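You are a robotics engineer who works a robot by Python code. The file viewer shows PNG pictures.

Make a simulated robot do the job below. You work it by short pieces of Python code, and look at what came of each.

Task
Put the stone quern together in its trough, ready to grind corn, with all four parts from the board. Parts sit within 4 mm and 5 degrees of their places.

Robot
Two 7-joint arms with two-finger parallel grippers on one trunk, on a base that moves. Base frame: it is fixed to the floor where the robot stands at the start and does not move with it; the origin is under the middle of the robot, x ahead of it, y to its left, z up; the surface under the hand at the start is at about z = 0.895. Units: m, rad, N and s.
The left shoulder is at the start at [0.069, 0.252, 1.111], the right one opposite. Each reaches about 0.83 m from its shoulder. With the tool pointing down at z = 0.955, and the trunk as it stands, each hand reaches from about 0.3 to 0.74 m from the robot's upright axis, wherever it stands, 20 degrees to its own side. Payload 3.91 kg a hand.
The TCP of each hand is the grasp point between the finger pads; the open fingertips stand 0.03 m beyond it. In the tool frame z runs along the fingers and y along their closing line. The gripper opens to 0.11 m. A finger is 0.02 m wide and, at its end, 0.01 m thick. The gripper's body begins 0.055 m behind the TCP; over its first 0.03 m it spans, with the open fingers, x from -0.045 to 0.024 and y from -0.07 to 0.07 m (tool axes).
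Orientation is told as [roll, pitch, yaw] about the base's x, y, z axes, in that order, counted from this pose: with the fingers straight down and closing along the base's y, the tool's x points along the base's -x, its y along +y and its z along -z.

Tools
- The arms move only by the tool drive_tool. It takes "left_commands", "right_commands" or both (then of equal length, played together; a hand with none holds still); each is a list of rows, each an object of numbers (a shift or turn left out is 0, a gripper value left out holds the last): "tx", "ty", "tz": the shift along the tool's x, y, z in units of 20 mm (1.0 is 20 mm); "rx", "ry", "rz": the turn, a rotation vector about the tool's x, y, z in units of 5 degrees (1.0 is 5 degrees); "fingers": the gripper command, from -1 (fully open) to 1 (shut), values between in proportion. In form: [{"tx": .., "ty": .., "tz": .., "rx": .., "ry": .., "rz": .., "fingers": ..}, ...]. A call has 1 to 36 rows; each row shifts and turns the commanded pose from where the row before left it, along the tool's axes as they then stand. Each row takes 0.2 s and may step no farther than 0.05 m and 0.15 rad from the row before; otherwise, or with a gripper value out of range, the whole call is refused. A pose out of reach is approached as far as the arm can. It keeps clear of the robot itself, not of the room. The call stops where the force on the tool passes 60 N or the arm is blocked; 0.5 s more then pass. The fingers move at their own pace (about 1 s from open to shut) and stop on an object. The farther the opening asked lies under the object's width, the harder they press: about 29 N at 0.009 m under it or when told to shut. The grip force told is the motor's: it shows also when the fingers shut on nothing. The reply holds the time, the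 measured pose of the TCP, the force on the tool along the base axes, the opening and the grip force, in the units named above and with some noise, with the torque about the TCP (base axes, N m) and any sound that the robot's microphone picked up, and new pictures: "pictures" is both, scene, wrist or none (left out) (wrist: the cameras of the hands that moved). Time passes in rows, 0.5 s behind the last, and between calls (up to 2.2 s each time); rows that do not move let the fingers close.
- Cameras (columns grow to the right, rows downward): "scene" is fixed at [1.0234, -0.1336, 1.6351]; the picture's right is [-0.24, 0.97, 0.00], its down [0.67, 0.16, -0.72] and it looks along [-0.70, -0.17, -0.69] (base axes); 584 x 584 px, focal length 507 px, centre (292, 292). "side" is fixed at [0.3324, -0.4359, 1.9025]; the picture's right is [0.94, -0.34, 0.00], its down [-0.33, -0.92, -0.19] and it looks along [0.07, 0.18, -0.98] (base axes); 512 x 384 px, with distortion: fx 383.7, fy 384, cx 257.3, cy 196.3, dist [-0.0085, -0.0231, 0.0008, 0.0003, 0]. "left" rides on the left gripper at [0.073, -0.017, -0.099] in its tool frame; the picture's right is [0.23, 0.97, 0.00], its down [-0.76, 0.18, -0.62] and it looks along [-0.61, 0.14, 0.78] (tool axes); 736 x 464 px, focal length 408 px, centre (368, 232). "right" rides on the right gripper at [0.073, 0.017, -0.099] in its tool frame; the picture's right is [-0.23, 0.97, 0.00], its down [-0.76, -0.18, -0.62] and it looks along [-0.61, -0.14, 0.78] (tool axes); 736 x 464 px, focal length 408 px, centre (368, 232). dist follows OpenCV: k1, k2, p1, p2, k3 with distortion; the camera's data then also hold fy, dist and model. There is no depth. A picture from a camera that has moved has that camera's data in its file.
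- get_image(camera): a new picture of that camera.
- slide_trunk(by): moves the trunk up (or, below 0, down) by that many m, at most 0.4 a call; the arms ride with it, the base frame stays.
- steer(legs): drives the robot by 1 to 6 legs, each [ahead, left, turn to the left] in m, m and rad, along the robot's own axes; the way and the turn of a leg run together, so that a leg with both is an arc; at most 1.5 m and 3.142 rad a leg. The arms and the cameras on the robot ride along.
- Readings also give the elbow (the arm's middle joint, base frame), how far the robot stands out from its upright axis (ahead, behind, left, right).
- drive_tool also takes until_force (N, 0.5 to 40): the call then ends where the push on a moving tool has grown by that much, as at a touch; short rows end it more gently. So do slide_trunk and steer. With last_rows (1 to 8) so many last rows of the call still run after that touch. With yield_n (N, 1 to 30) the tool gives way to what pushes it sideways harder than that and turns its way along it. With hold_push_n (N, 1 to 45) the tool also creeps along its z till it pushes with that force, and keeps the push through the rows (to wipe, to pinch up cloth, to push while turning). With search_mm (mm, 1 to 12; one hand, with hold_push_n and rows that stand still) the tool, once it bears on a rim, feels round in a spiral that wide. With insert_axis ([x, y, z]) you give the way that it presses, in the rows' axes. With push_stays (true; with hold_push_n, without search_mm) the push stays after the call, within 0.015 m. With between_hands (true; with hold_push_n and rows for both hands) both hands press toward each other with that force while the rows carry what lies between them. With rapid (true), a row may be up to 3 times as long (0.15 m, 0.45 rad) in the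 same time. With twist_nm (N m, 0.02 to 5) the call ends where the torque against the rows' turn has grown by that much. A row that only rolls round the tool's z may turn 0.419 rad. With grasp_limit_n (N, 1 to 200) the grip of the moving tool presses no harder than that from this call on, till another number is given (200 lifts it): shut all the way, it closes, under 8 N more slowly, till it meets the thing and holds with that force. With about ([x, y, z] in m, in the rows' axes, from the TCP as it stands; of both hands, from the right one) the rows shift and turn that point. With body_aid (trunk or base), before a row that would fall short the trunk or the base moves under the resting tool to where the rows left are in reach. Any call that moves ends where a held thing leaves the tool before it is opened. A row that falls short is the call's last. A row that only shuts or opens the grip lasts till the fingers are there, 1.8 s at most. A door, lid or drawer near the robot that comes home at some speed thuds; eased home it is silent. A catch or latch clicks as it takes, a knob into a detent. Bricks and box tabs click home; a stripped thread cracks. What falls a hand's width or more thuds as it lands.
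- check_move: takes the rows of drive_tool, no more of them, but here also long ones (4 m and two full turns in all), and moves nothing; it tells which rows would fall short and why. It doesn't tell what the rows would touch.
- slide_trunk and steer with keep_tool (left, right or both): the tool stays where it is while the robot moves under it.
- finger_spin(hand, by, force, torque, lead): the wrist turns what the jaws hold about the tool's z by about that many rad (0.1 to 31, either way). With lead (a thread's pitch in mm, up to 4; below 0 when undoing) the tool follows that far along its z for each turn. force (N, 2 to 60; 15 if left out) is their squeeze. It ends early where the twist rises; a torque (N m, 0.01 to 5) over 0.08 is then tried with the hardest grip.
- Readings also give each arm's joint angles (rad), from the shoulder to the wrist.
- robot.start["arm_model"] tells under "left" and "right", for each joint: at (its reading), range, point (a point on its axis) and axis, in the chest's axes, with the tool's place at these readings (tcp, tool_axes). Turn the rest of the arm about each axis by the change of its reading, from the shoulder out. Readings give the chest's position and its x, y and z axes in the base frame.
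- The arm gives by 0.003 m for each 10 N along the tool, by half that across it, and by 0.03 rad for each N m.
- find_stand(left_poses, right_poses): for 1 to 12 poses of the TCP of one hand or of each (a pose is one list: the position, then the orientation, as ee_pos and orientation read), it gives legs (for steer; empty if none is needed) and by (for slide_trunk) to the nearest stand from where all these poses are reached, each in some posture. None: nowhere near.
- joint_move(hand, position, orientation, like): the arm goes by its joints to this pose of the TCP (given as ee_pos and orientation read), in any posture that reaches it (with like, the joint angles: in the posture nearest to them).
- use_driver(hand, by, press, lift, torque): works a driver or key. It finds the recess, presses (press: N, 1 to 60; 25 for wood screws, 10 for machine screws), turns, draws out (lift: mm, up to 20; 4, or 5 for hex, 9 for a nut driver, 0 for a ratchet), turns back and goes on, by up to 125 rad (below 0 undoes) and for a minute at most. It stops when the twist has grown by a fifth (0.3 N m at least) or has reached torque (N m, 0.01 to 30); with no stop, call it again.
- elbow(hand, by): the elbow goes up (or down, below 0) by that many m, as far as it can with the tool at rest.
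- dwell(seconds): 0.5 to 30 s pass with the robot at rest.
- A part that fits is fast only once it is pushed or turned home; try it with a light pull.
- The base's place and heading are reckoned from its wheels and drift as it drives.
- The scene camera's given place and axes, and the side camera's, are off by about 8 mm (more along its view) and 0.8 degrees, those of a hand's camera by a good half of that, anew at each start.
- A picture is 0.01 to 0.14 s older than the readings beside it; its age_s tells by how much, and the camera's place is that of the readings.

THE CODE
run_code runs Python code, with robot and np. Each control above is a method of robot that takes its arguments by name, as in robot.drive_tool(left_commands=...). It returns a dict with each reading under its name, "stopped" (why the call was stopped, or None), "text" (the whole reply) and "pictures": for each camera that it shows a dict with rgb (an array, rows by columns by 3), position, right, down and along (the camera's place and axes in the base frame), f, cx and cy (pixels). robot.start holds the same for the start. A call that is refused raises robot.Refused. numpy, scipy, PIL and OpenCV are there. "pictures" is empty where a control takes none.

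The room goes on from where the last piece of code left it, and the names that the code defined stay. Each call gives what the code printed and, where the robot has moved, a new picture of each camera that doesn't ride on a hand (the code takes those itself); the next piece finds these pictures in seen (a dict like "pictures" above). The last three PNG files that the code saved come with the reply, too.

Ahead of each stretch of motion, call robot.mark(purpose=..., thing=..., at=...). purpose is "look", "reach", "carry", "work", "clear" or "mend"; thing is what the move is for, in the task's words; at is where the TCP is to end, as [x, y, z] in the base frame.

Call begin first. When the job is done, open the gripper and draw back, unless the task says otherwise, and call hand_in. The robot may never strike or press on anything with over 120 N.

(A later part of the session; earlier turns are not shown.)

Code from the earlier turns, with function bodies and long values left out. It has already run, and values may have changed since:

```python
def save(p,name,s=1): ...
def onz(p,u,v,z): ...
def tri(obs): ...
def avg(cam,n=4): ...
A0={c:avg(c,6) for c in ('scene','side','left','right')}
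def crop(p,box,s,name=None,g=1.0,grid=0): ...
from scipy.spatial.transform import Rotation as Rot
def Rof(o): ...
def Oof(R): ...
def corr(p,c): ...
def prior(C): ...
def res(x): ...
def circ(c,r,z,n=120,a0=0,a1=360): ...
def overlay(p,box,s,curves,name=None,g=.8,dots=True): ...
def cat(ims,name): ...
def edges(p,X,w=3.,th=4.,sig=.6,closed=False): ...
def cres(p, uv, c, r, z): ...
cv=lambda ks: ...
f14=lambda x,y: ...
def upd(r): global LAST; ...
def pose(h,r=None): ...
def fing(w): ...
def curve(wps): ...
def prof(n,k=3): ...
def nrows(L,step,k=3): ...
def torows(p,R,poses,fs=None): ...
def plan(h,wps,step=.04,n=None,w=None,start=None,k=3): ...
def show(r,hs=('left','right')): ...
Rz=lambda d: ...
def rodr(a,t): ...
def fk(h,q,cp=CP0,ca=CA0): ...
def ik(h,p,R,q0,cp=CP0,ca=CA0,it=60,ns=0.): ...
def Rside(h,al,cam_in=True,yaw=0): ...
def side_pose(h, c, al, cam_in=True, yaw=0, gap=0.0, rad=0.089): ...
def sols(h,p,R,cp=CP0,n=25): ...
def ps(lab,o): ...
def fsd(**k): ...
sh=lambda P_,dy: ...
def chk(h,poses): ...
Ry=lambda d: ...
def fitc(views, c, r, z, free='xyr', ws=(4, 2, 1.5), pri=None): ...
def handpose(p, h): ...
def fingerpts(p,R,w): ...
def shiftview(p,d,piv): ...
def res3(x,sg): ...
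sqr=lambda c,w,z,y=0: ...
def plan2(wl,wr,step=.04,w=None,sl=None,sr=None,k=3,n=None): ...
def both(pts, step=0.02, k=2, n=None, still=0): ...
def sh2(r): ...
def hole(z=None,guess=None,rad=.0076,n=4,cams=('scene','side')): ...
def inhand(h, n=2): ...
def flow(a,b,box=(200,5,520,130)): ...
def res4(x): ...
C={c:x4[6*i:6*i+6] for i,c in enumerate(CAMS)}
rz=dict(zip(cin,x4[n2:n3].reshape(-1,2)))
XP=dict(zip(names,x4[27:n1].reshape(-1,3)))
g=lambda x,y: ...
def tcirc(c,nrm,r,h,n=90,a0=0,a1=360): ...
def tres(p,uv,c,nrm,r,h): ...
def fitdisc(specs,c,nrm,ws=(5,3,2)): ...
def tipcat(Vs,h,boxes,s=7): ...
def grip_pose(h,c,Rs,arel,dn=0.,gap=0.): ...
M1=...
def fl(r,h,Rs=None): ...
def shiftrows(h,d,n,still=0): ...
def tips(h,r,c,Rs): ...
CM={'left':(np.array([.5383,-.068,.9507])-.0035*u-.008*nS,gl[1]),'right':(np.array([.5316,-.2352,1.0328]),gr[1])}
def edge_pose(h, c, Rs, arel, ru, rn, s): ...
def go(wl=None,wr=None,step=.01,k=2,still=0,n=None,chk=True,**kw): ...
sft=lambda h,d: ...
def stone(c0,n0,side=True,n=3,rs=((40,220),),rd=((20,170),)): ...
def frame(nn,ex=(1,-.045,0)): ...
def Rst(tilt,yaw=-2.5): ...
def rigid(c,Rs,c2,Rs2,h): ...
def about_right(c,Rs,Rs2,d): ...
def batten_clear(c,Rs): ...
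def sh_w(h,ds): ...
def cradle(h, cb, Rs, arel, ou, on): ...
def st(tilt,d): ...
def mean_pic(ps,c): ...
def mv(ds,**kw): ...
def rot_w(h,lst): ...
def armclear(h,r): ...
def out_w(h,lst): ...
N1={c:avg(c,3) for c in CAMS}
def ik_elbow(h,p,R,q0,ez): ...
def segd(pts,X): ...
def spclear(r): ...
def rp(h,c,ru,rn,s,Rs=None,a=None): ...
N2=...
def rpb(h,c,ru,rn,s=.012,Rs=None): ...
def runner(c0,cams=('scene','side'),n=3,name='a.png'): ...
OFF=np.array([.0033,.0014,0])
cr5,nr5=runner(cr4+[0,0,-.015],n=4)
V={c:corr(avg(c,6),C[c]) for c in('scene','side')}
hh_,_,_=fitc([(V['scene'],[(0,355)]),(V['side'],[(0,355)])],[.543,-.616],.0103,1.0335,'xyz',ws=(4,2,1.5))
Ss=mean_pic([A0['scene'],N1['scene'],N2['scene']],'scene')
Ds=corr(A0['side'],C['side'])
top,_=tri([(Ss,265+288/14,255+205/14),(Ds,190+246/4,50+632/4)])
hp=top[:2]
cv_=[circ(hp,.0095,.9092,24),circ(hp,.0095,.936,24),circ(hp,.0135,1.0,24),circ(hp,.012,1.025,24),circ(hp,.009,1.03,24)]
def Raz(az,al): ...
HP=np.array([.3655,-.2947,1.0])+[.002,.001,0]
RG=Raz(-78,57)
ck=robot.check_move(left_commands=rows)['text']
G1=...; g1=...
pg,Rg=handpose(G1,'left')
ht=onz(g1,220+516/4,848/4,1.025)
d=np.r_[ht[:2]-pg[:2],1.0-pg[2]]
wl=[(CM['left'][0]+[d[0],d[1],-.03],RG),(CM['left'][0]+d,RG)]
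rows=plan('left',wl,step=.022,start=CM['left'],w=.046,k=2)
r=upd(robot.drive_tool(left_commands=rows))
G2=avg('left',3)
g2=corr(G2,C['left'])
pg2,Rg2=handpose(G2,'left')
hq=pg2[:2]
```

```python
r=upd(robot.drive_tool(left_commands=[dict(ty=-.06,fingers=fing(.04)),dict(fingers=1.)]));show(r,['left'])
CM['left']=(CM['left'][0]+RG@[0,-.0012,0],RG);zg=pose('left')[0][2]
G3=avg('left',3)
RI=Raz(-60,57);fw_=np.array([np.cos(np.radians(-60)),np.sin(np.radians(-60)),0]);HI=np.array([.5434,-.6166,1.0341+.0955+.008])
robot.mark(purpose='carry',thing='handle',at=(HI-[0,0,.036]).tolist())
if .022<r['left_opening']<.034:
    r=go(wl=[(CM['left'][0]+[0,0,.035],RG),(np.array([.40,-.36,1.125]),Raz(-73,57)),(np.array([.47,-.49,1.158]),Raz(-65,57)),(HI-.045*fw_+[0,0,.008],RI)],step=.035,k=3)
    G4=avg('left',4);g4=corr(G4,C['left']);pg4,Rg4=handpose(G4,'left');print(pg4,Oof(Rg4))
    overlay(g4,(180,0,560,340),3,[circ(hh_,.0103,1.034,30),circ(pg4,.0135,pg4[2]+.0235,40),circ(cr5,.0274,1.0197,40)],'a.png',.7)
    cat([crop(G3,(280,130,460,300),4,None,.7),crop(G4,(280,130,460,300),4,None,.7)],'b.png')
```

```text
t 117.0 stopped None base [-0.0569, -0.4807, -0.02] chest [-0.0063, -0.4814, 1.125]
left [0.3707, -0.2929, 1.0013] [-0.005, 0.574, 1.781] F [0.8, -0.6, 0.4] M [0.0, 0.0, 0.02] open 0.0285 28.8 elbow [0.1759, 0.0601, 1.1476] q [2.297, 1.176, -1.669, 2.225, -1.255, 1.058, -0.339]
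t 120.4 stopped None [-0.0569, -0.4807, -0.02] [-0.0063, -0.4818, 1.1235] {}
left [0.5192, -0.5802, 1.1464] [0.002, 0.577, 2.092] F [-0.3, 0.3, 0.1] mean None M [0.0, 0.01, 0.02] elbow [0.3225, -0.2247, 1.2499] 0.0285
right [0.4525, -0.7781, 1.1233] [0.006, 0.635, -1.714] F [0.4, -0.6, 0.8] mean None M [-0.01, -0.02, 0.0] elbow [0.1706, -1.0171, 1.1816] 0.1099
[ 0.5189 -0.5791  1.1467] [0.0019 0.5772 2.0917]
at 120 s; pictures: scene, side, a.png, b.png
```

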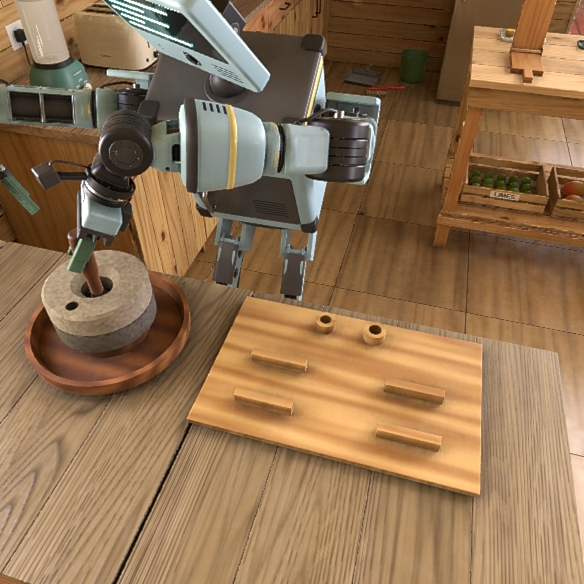

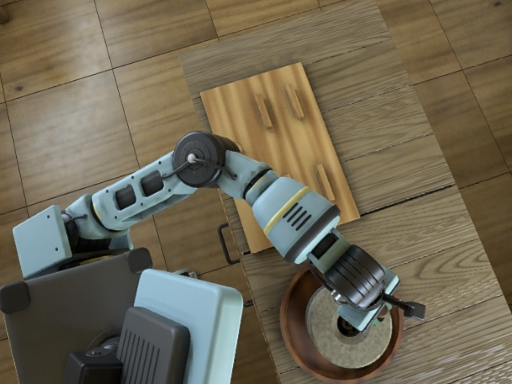

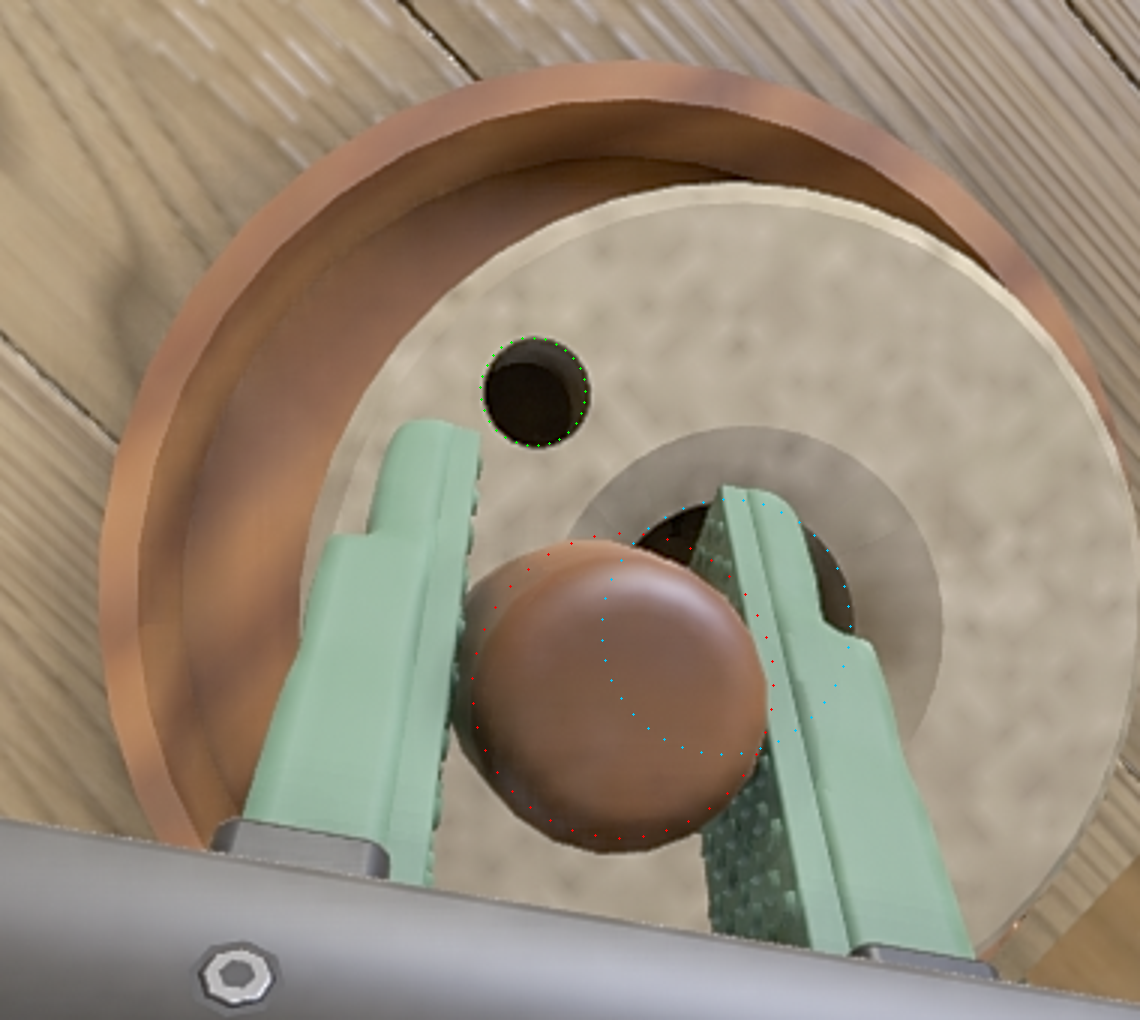

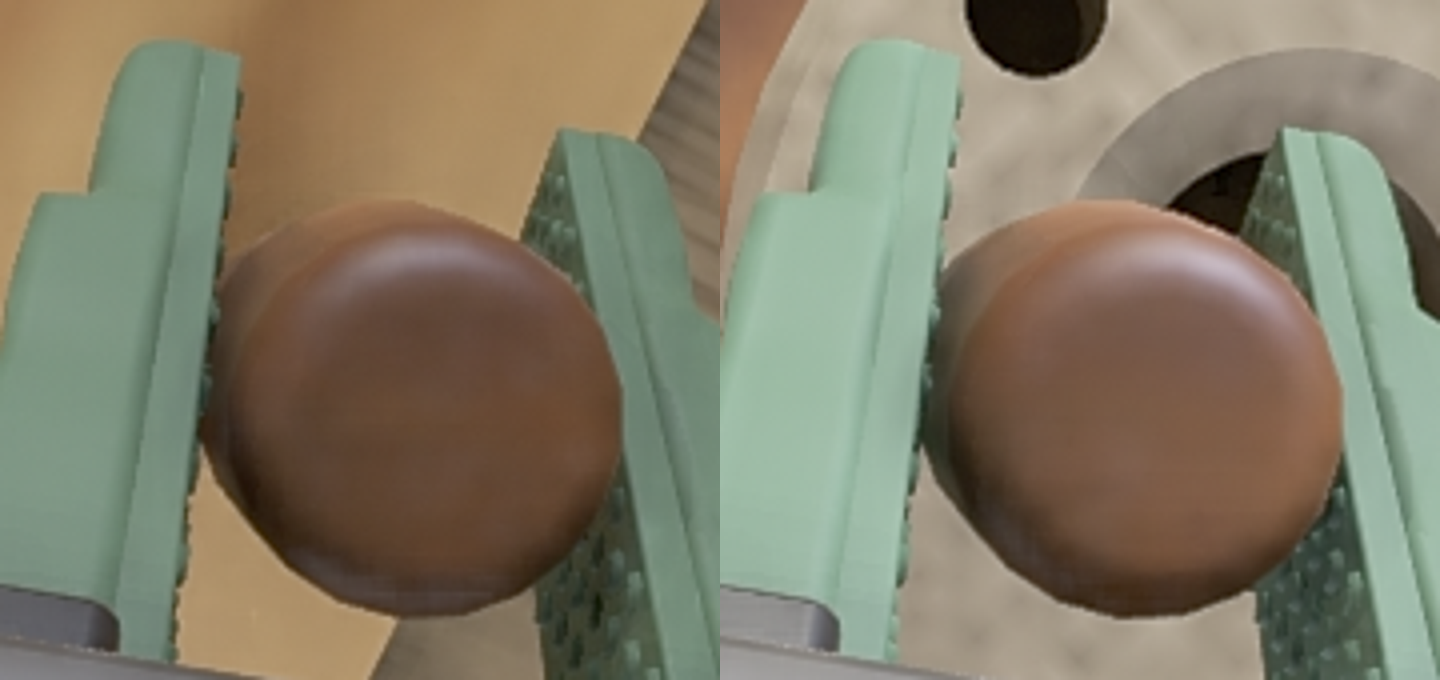

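```python
hl_,e,n=fitc([(g4,[(0,355)])],hh_[:2],.0103,1.0341,'xyr',ws=(3,2,1.5));tp,e2,n2=fitc([(g4,[(100,230)])],pg4[:2],.0137,pg4[2]+.0235,'xy',ws=(6,3,2))
tp2=onz(g4,280+(1146-720)/4,130+420/4,pg4[2]+.0235);print(hl_,e,tp,e2,n2,tp2,'top-tcp',tp2-pg4)
d=np.r_[hl_[:2]-tp2[:2],(1.0341+.006+(zg-.9062))-pg4[2]];print(d)
r=go(wl=[(CM['left'][0]+d*[.8,.8,.4],RI),(CM['left'][0]+d,RI)],step=.014,k=2)
G5=avg('left',3);g5=corr(G5,C['left']);S5=corr(avg('scene',6),C['scene']);pg5,_=handpose(G5,'left');print(pg5)
zb=pose('left')[0][2]-(zg-.9062)
overlay(S5,(35,240,105,320),13,[circ(hh_,.0103,1.0341,30),circ(hh_,.0095,zb+.003,30),circ(hh_,.0095,zb+.03,30),circ(hh_,.0137,zb+.119,30)],'a.png',.7)
print('eye',fitc([(g5,[(100,260)])],cr5[:2],.0416,1.0339,'xy',ws=(4,2)),fitc([(g4,[(200,300)])],cr5[:2],.0416,1.0339,'xy',ws=(4,2)))
save(G5,'b.png',1.5)
```

```text
[ 0.5427 -0.6169  0.0105  1.0341] 0.04 [ 0.5184 -0.5778  0.0137  1.1702] 0.26 25 [ 0.5183 -0.5776  1.1702] top-tcp [-0.0006  0.0015  0.0235]
[ 0.0245 -0.0393 -0.0115]
t 121.8 stopped None [-0.0569, -0.4807, -0.02] [-0.0062, -0.4817, 1.1235] {}
left [0.5427, -0.6175, 1.1344] [0.002, 0.577, 2.092] F [0.5, 0.0, -0.7] mean None M [0.01, -0.02, 0.02] elbow [0.3214, -0.2756, 1.2349] 0.0285
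right [0.4527, -0.7779, 1.1232] [0.006, 0.635, -1.714] F [-0.7, -0.6, 0.1] mean None M [0.01, 0.05, 0.03] elbow [0.1706, -1.0171, 1.1816] 0.1099
[ 0.5436 -0.6168  1.1336]
eye (array([ 0.4813, -0.6119,  0.0416,  1.0339]), 0.77, 16) (array([ 0.4789, -0.6097,  0.0416,  1.0339]), 0.06, 20)
at 122 s; pictures: scene, side, a.png, b.png
```

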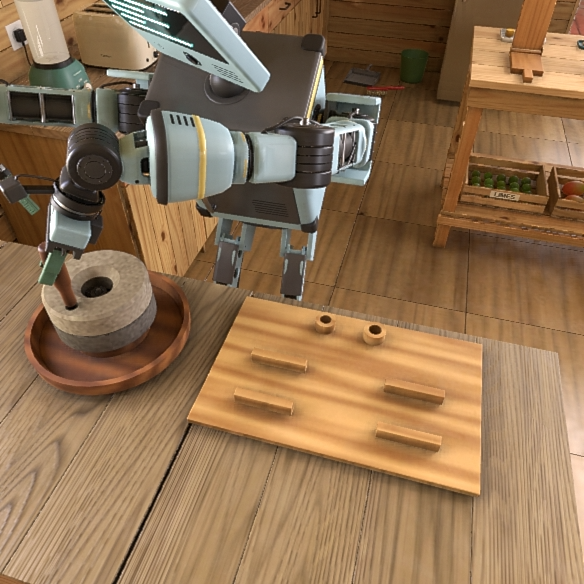

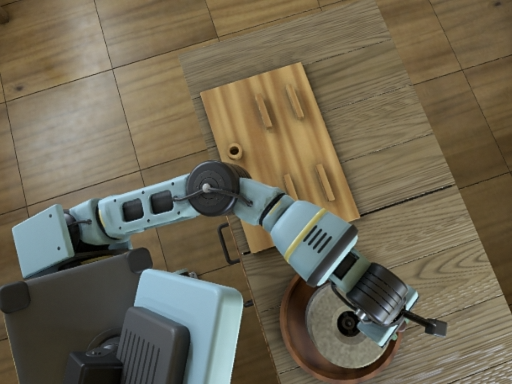

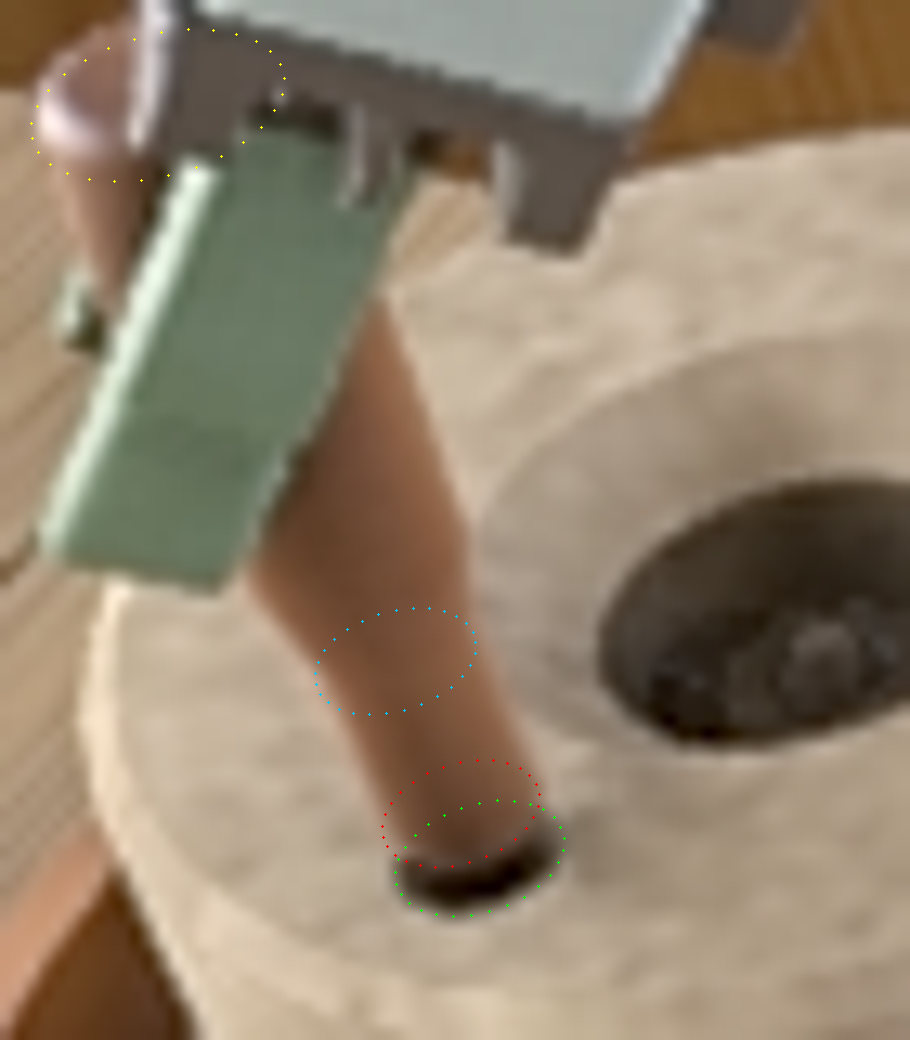

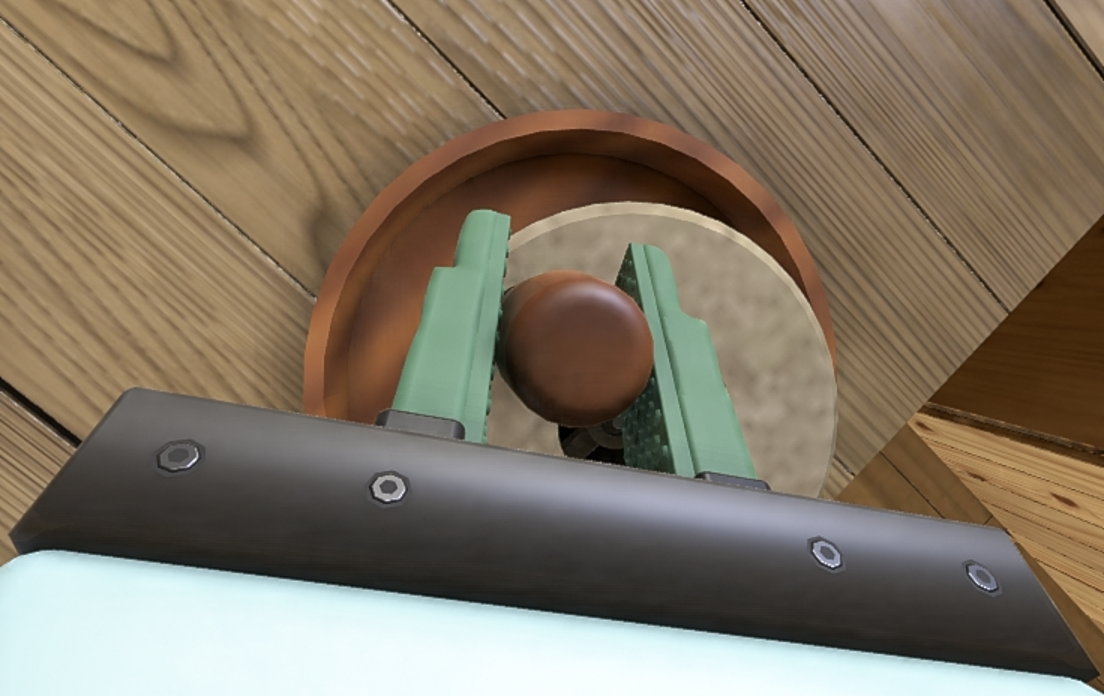

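```python
z0=pose('left')[0][2]
r=go(wl=[(CM['left'][0]+[.0002,-.0004,-.005],RI),(CM['left'][0]+[.0002,-.0004,-.045],RI)],step=.005,k=1.2,until_force=10)
print('went down',z0-pose('left')[0][2],'tenon end z',pose('left')[0][2]-(zg-.9062))
S6=corr(avg('scene',5),C['scene']);G6=avg('left',3)
overlay(S6,(35,250,105,330),13,[circ(hh_,.0103,1.0341,30)],'a.png',.7)
cat([crop(G4,(280,130,460,300),4,None,.7),crop(G6,(280,130,460,300),4,None,.7)],'b.png')
```

```text
t 124.4 stopped stopped in row 10 (left hand): the force on the tool changed by as much as was asked; the commanded pose now lies on the row's line, as far along as the tool got [-0.0569, -0.4807, -0.02] [-0.0084, -0.4801, 1.1265] {}
left [0.5438, -0.6181, 1.0998] [-0.007, 0.585, 2.087] F [1.0, -0.4, 3.2] mean None M [0.0, -0.12, -0.02] elbow [0.3298, -0.266, 1.2253] 0.0285
right [0.4523, -0.7781, 1.1233] [0.006, 0.635, -1.714] F [0.0, 0.2, -0.5] mean None M [0.01, -0.01, 0.0] elbow [0.1692, -1.0197, 1.1822] 0.1099
["stopped in row 10 (left hand): the force on the tool changed by as much as was asked; the commanded pose now lies on the row's line, as far along as the tool got"]
went down 0.034599999999999964 tenon end z 1.0047000000000001
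at 124 s; pictures: scene, side, a.png, b.png
```

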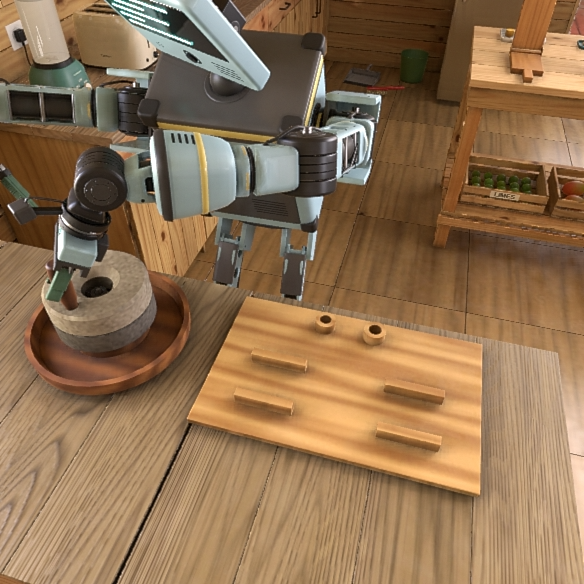

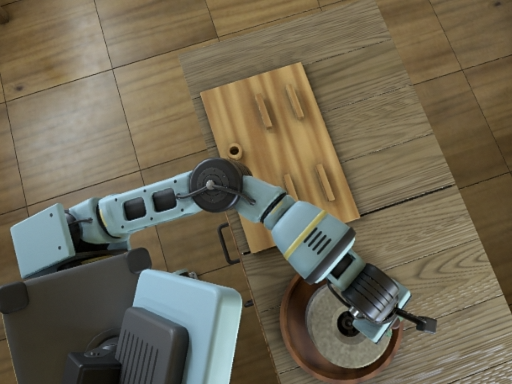

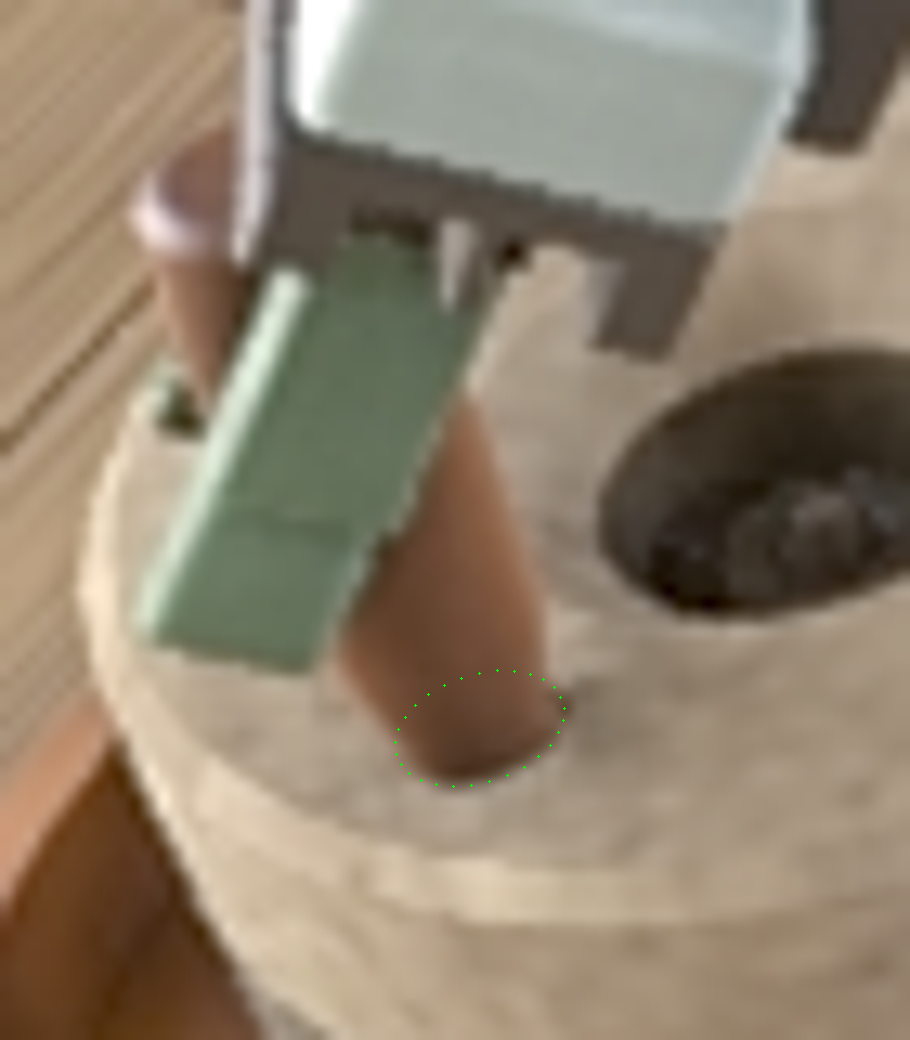

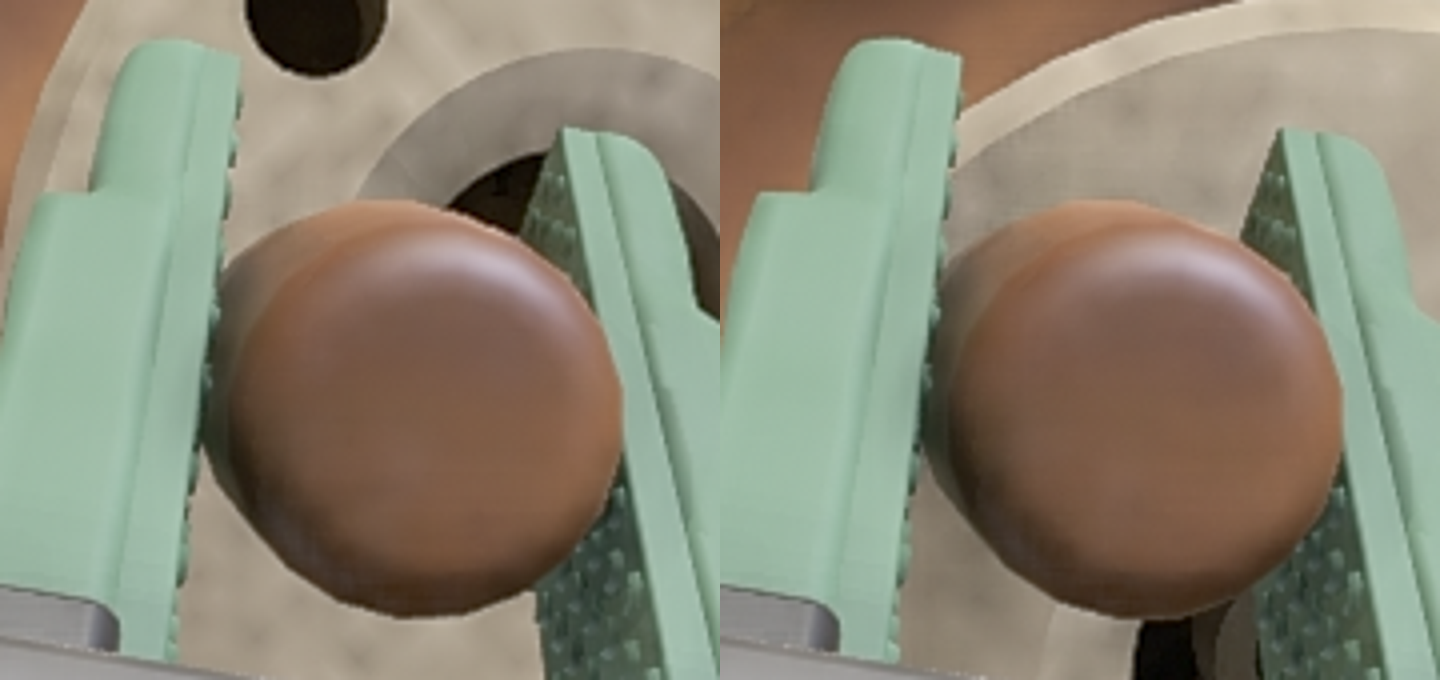

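```python
cv_=[circ(hl_,.0105,1.0341,30)]+[circ(hl_,.0105,1.0341-dz,40) for dz in(.025,.030,.035)]
a=overlay(g4,(335,105,385,155),14,cv_,None,.45)
v=corr(M1['right'],C['right']);hx,_,_=fitc([(v,[(0,355)])],[.592,-.282],.0104,.9732,'xy',ws=(6,3,2))
b=overlay(v,(515,222,580,287),11,[circ(hx,.0105,.9732,30)]+[circ(hx,.0105,.9732-dz,40) for dz in(.025,.030,.035)],None,.45)
cat([a,b],'a.png')
```

```text
at 124 s; pictures: a.png
```

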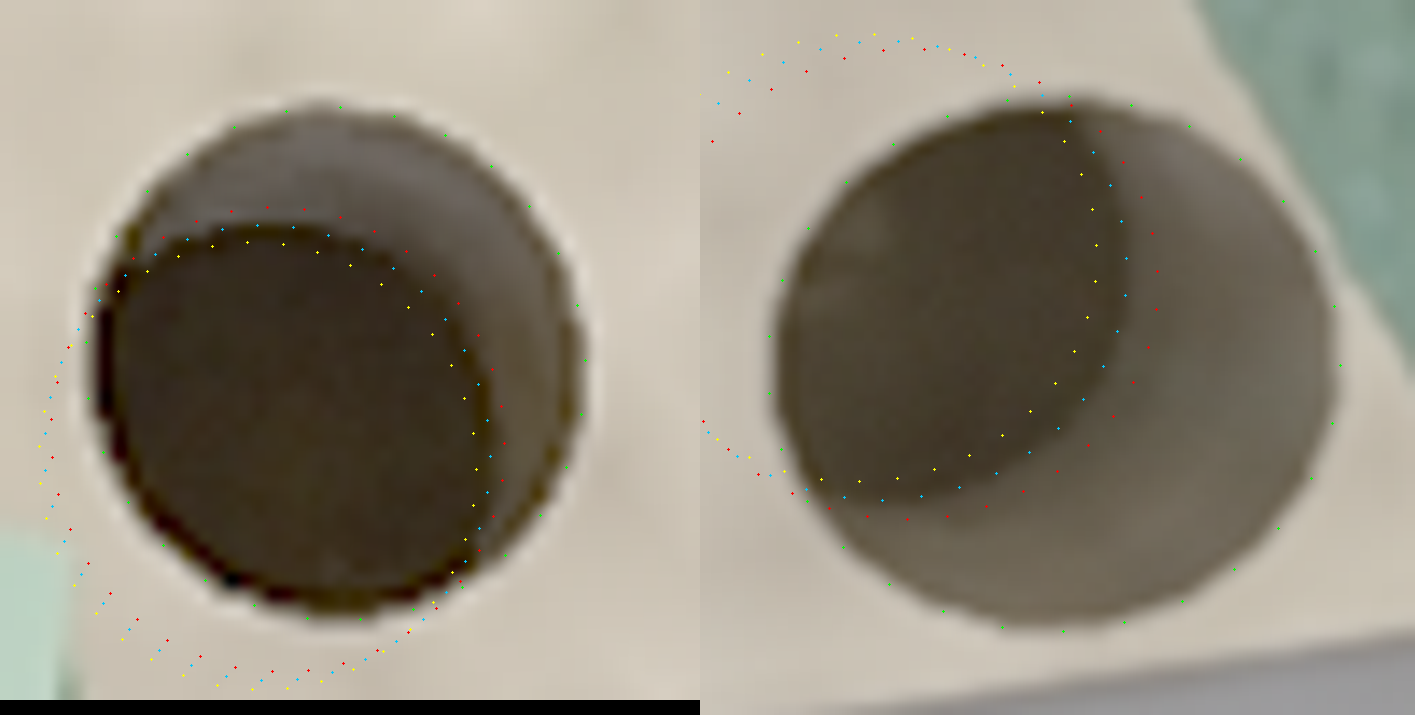

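```python
robot.mark(purpose='clear',thing='handle',at=[.43,-.42,1.2])
p,R=CM['left']
wl=[(p-.06*R[:,2],R),(np.array([.43,-.42,1.2]),Raz(-68,57))]
rows=[dict(fingers=fing(.06))]+plan('left',wl,step=.035,start=CM['left'],w=.11,k=3)
ck=robot.check_move(left_commands=rows)['text'];print(ck)
if 'every row' in ck:
    r=upd(robot.drive_tool(left_commands=rows));sh2(r)
    V={c:corr(avg(c,8),C[c]) for c in('scene','side')}
    cF,nF,e=fitdisc([(V['scene'],.0274,-.0142,110,270),(V['scene'],.0899,-.0416,10,100),(V['scene'],.085,0,150,220),(V['side'],.0274,-.0142,0,355)],cr5,[0,0,1],ws=(3,2,1.5));print('runner',cF,nF,e)
    print('bed bottom',fitc([(V['scene'],[(-10,100)])],[.4807,-.6087],.0894,.949,'z',ws=(3,2)))
    print('trough rim',fitc([(V['scene'],[(0,120)]),(V['side'],[(0,200)])],[.481,-.6087],*rz['rimi'],'xy',ws=(2,1.5)))
    ax=[.4808,-.6088]
    cv_=[circ(ax,.0894,.949),circ(ax,.0899,.992),circ(ax,.085,1.034),circ(hh_,.0137,1.004+.119,30),circ(hh_,.009,1.128,20)]
    cat([overlay(V['scene'],(15,235,200,405),5,cv_),overlay(V['side'],(275,250,415,384),5,cv_)],'a.png');crop(V['scene'],(15,235,200,405),6,'b.png',.8)
```

```text
every row is in reach
t 127.4 stopped None [-0.0569, -0.4807, -0.02] [-0.0081, -0.4799, 1.126] {}
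left [0.4305, -0.4212, 1.1995] [0.001, 0.571, 1.96] F [0.2, -0.4, -0.6] mean None M [0.01, -0.01, 0.06] elbow [0.2633, -0.0573, 1.2631] 0.1101
right [0.4525, -0.7779, 1.1233] [0.006, 0.635, -1.714] F [0.1, 0.0, -0.1] mean None M [0.02, -0.02, 0.0] elbow [0.1692, -1.0197, 1.1822] 0.1099
runner [ 0.4799 -0.6098  1.034 ] [ 0.0043 -0.0013  1.    ] 0.07
bed bottom (array([ 0.4807, -0.6087,  0.0894,  0.9493]), 0.21, 22)
trough rim (array([ 0.4812, -0.6086,  0.1392,  0.9345]), 0.13, 63)
at 127 s; pictures: scene, side, a.png, b.png
```

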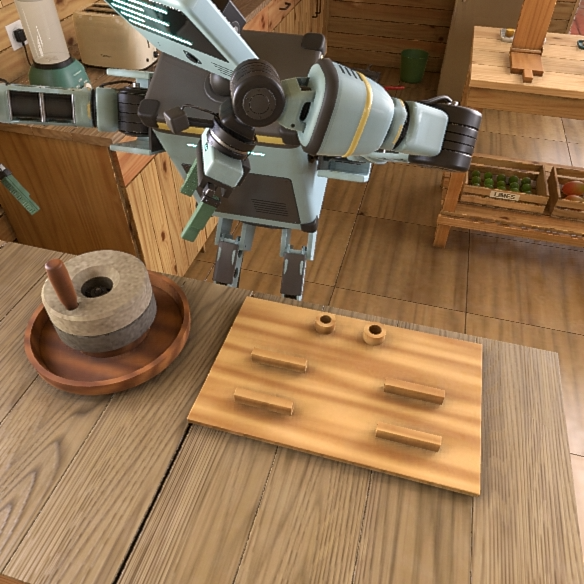

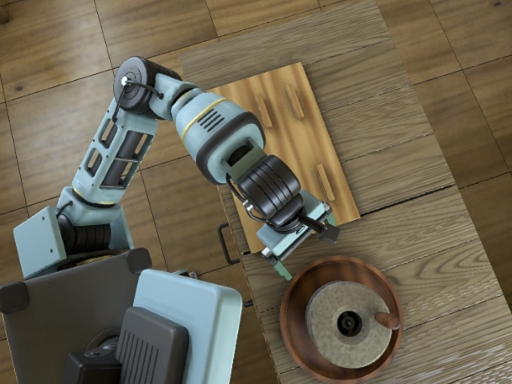

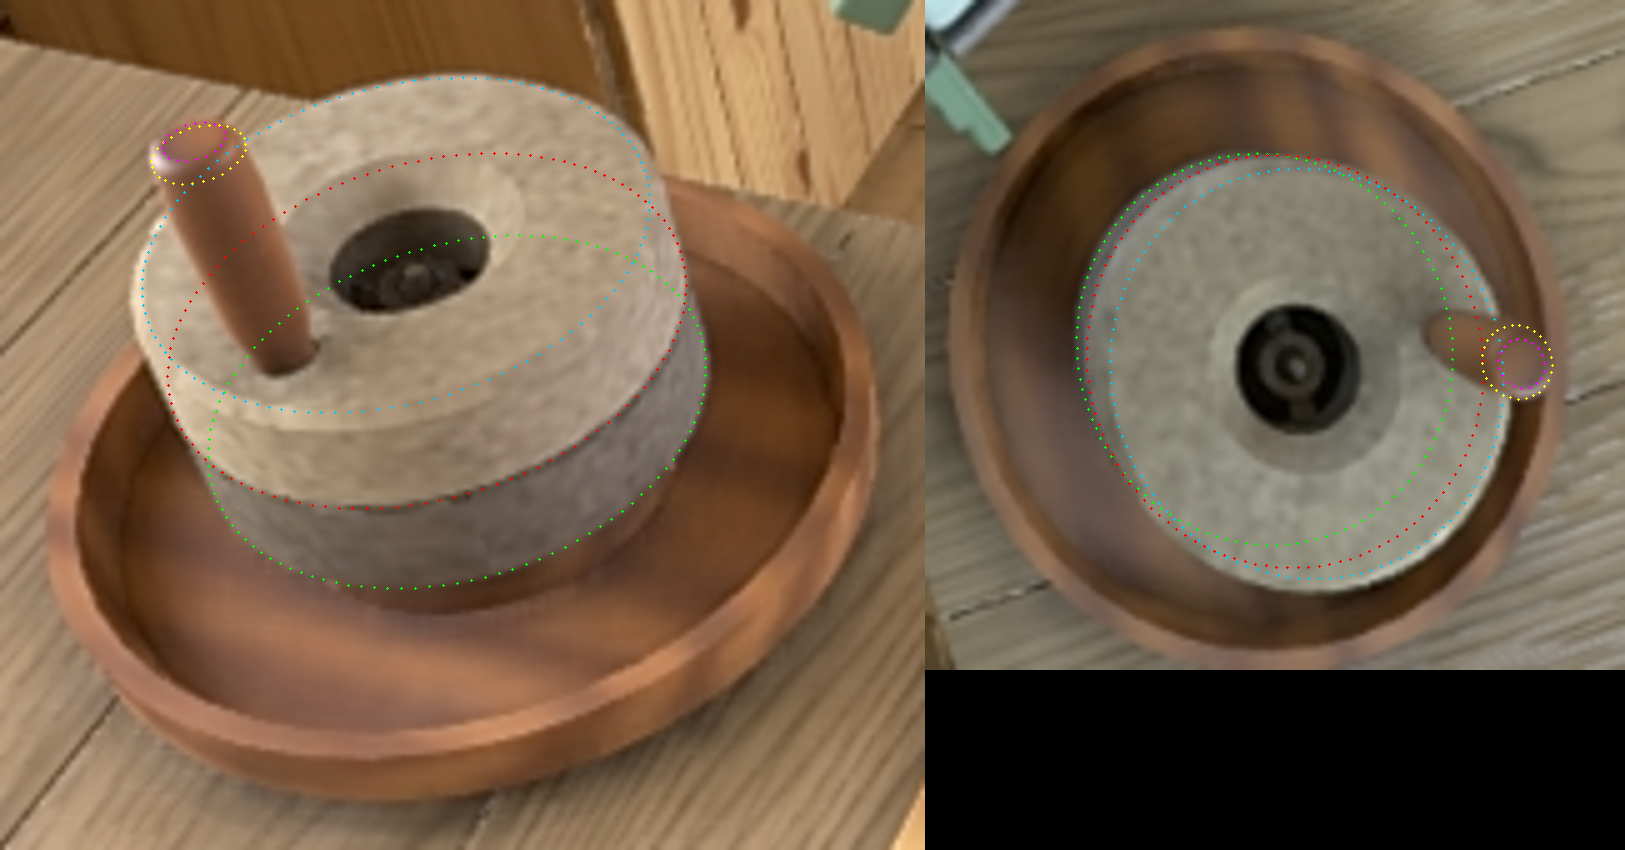

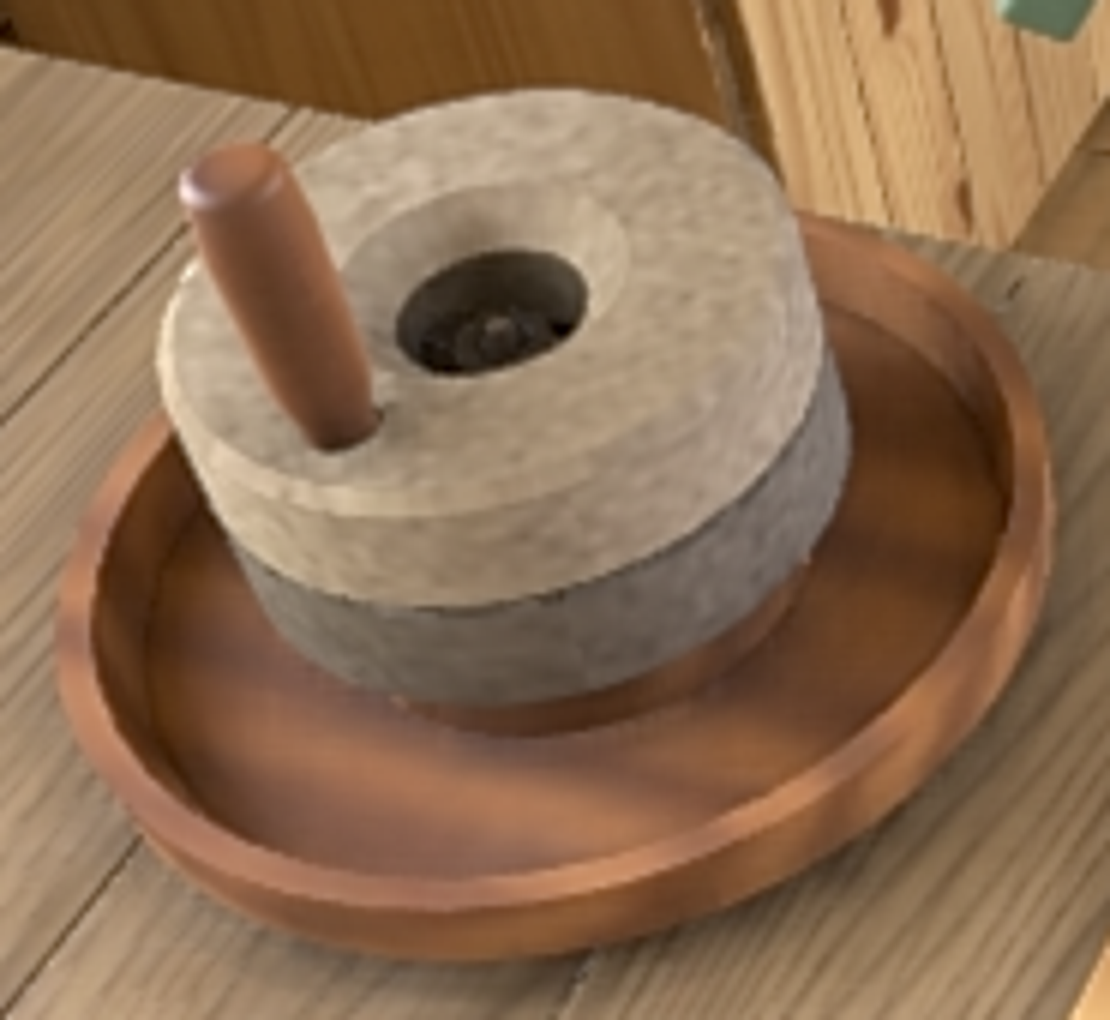

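Request:
hand_in()

```text
Handed in.
```

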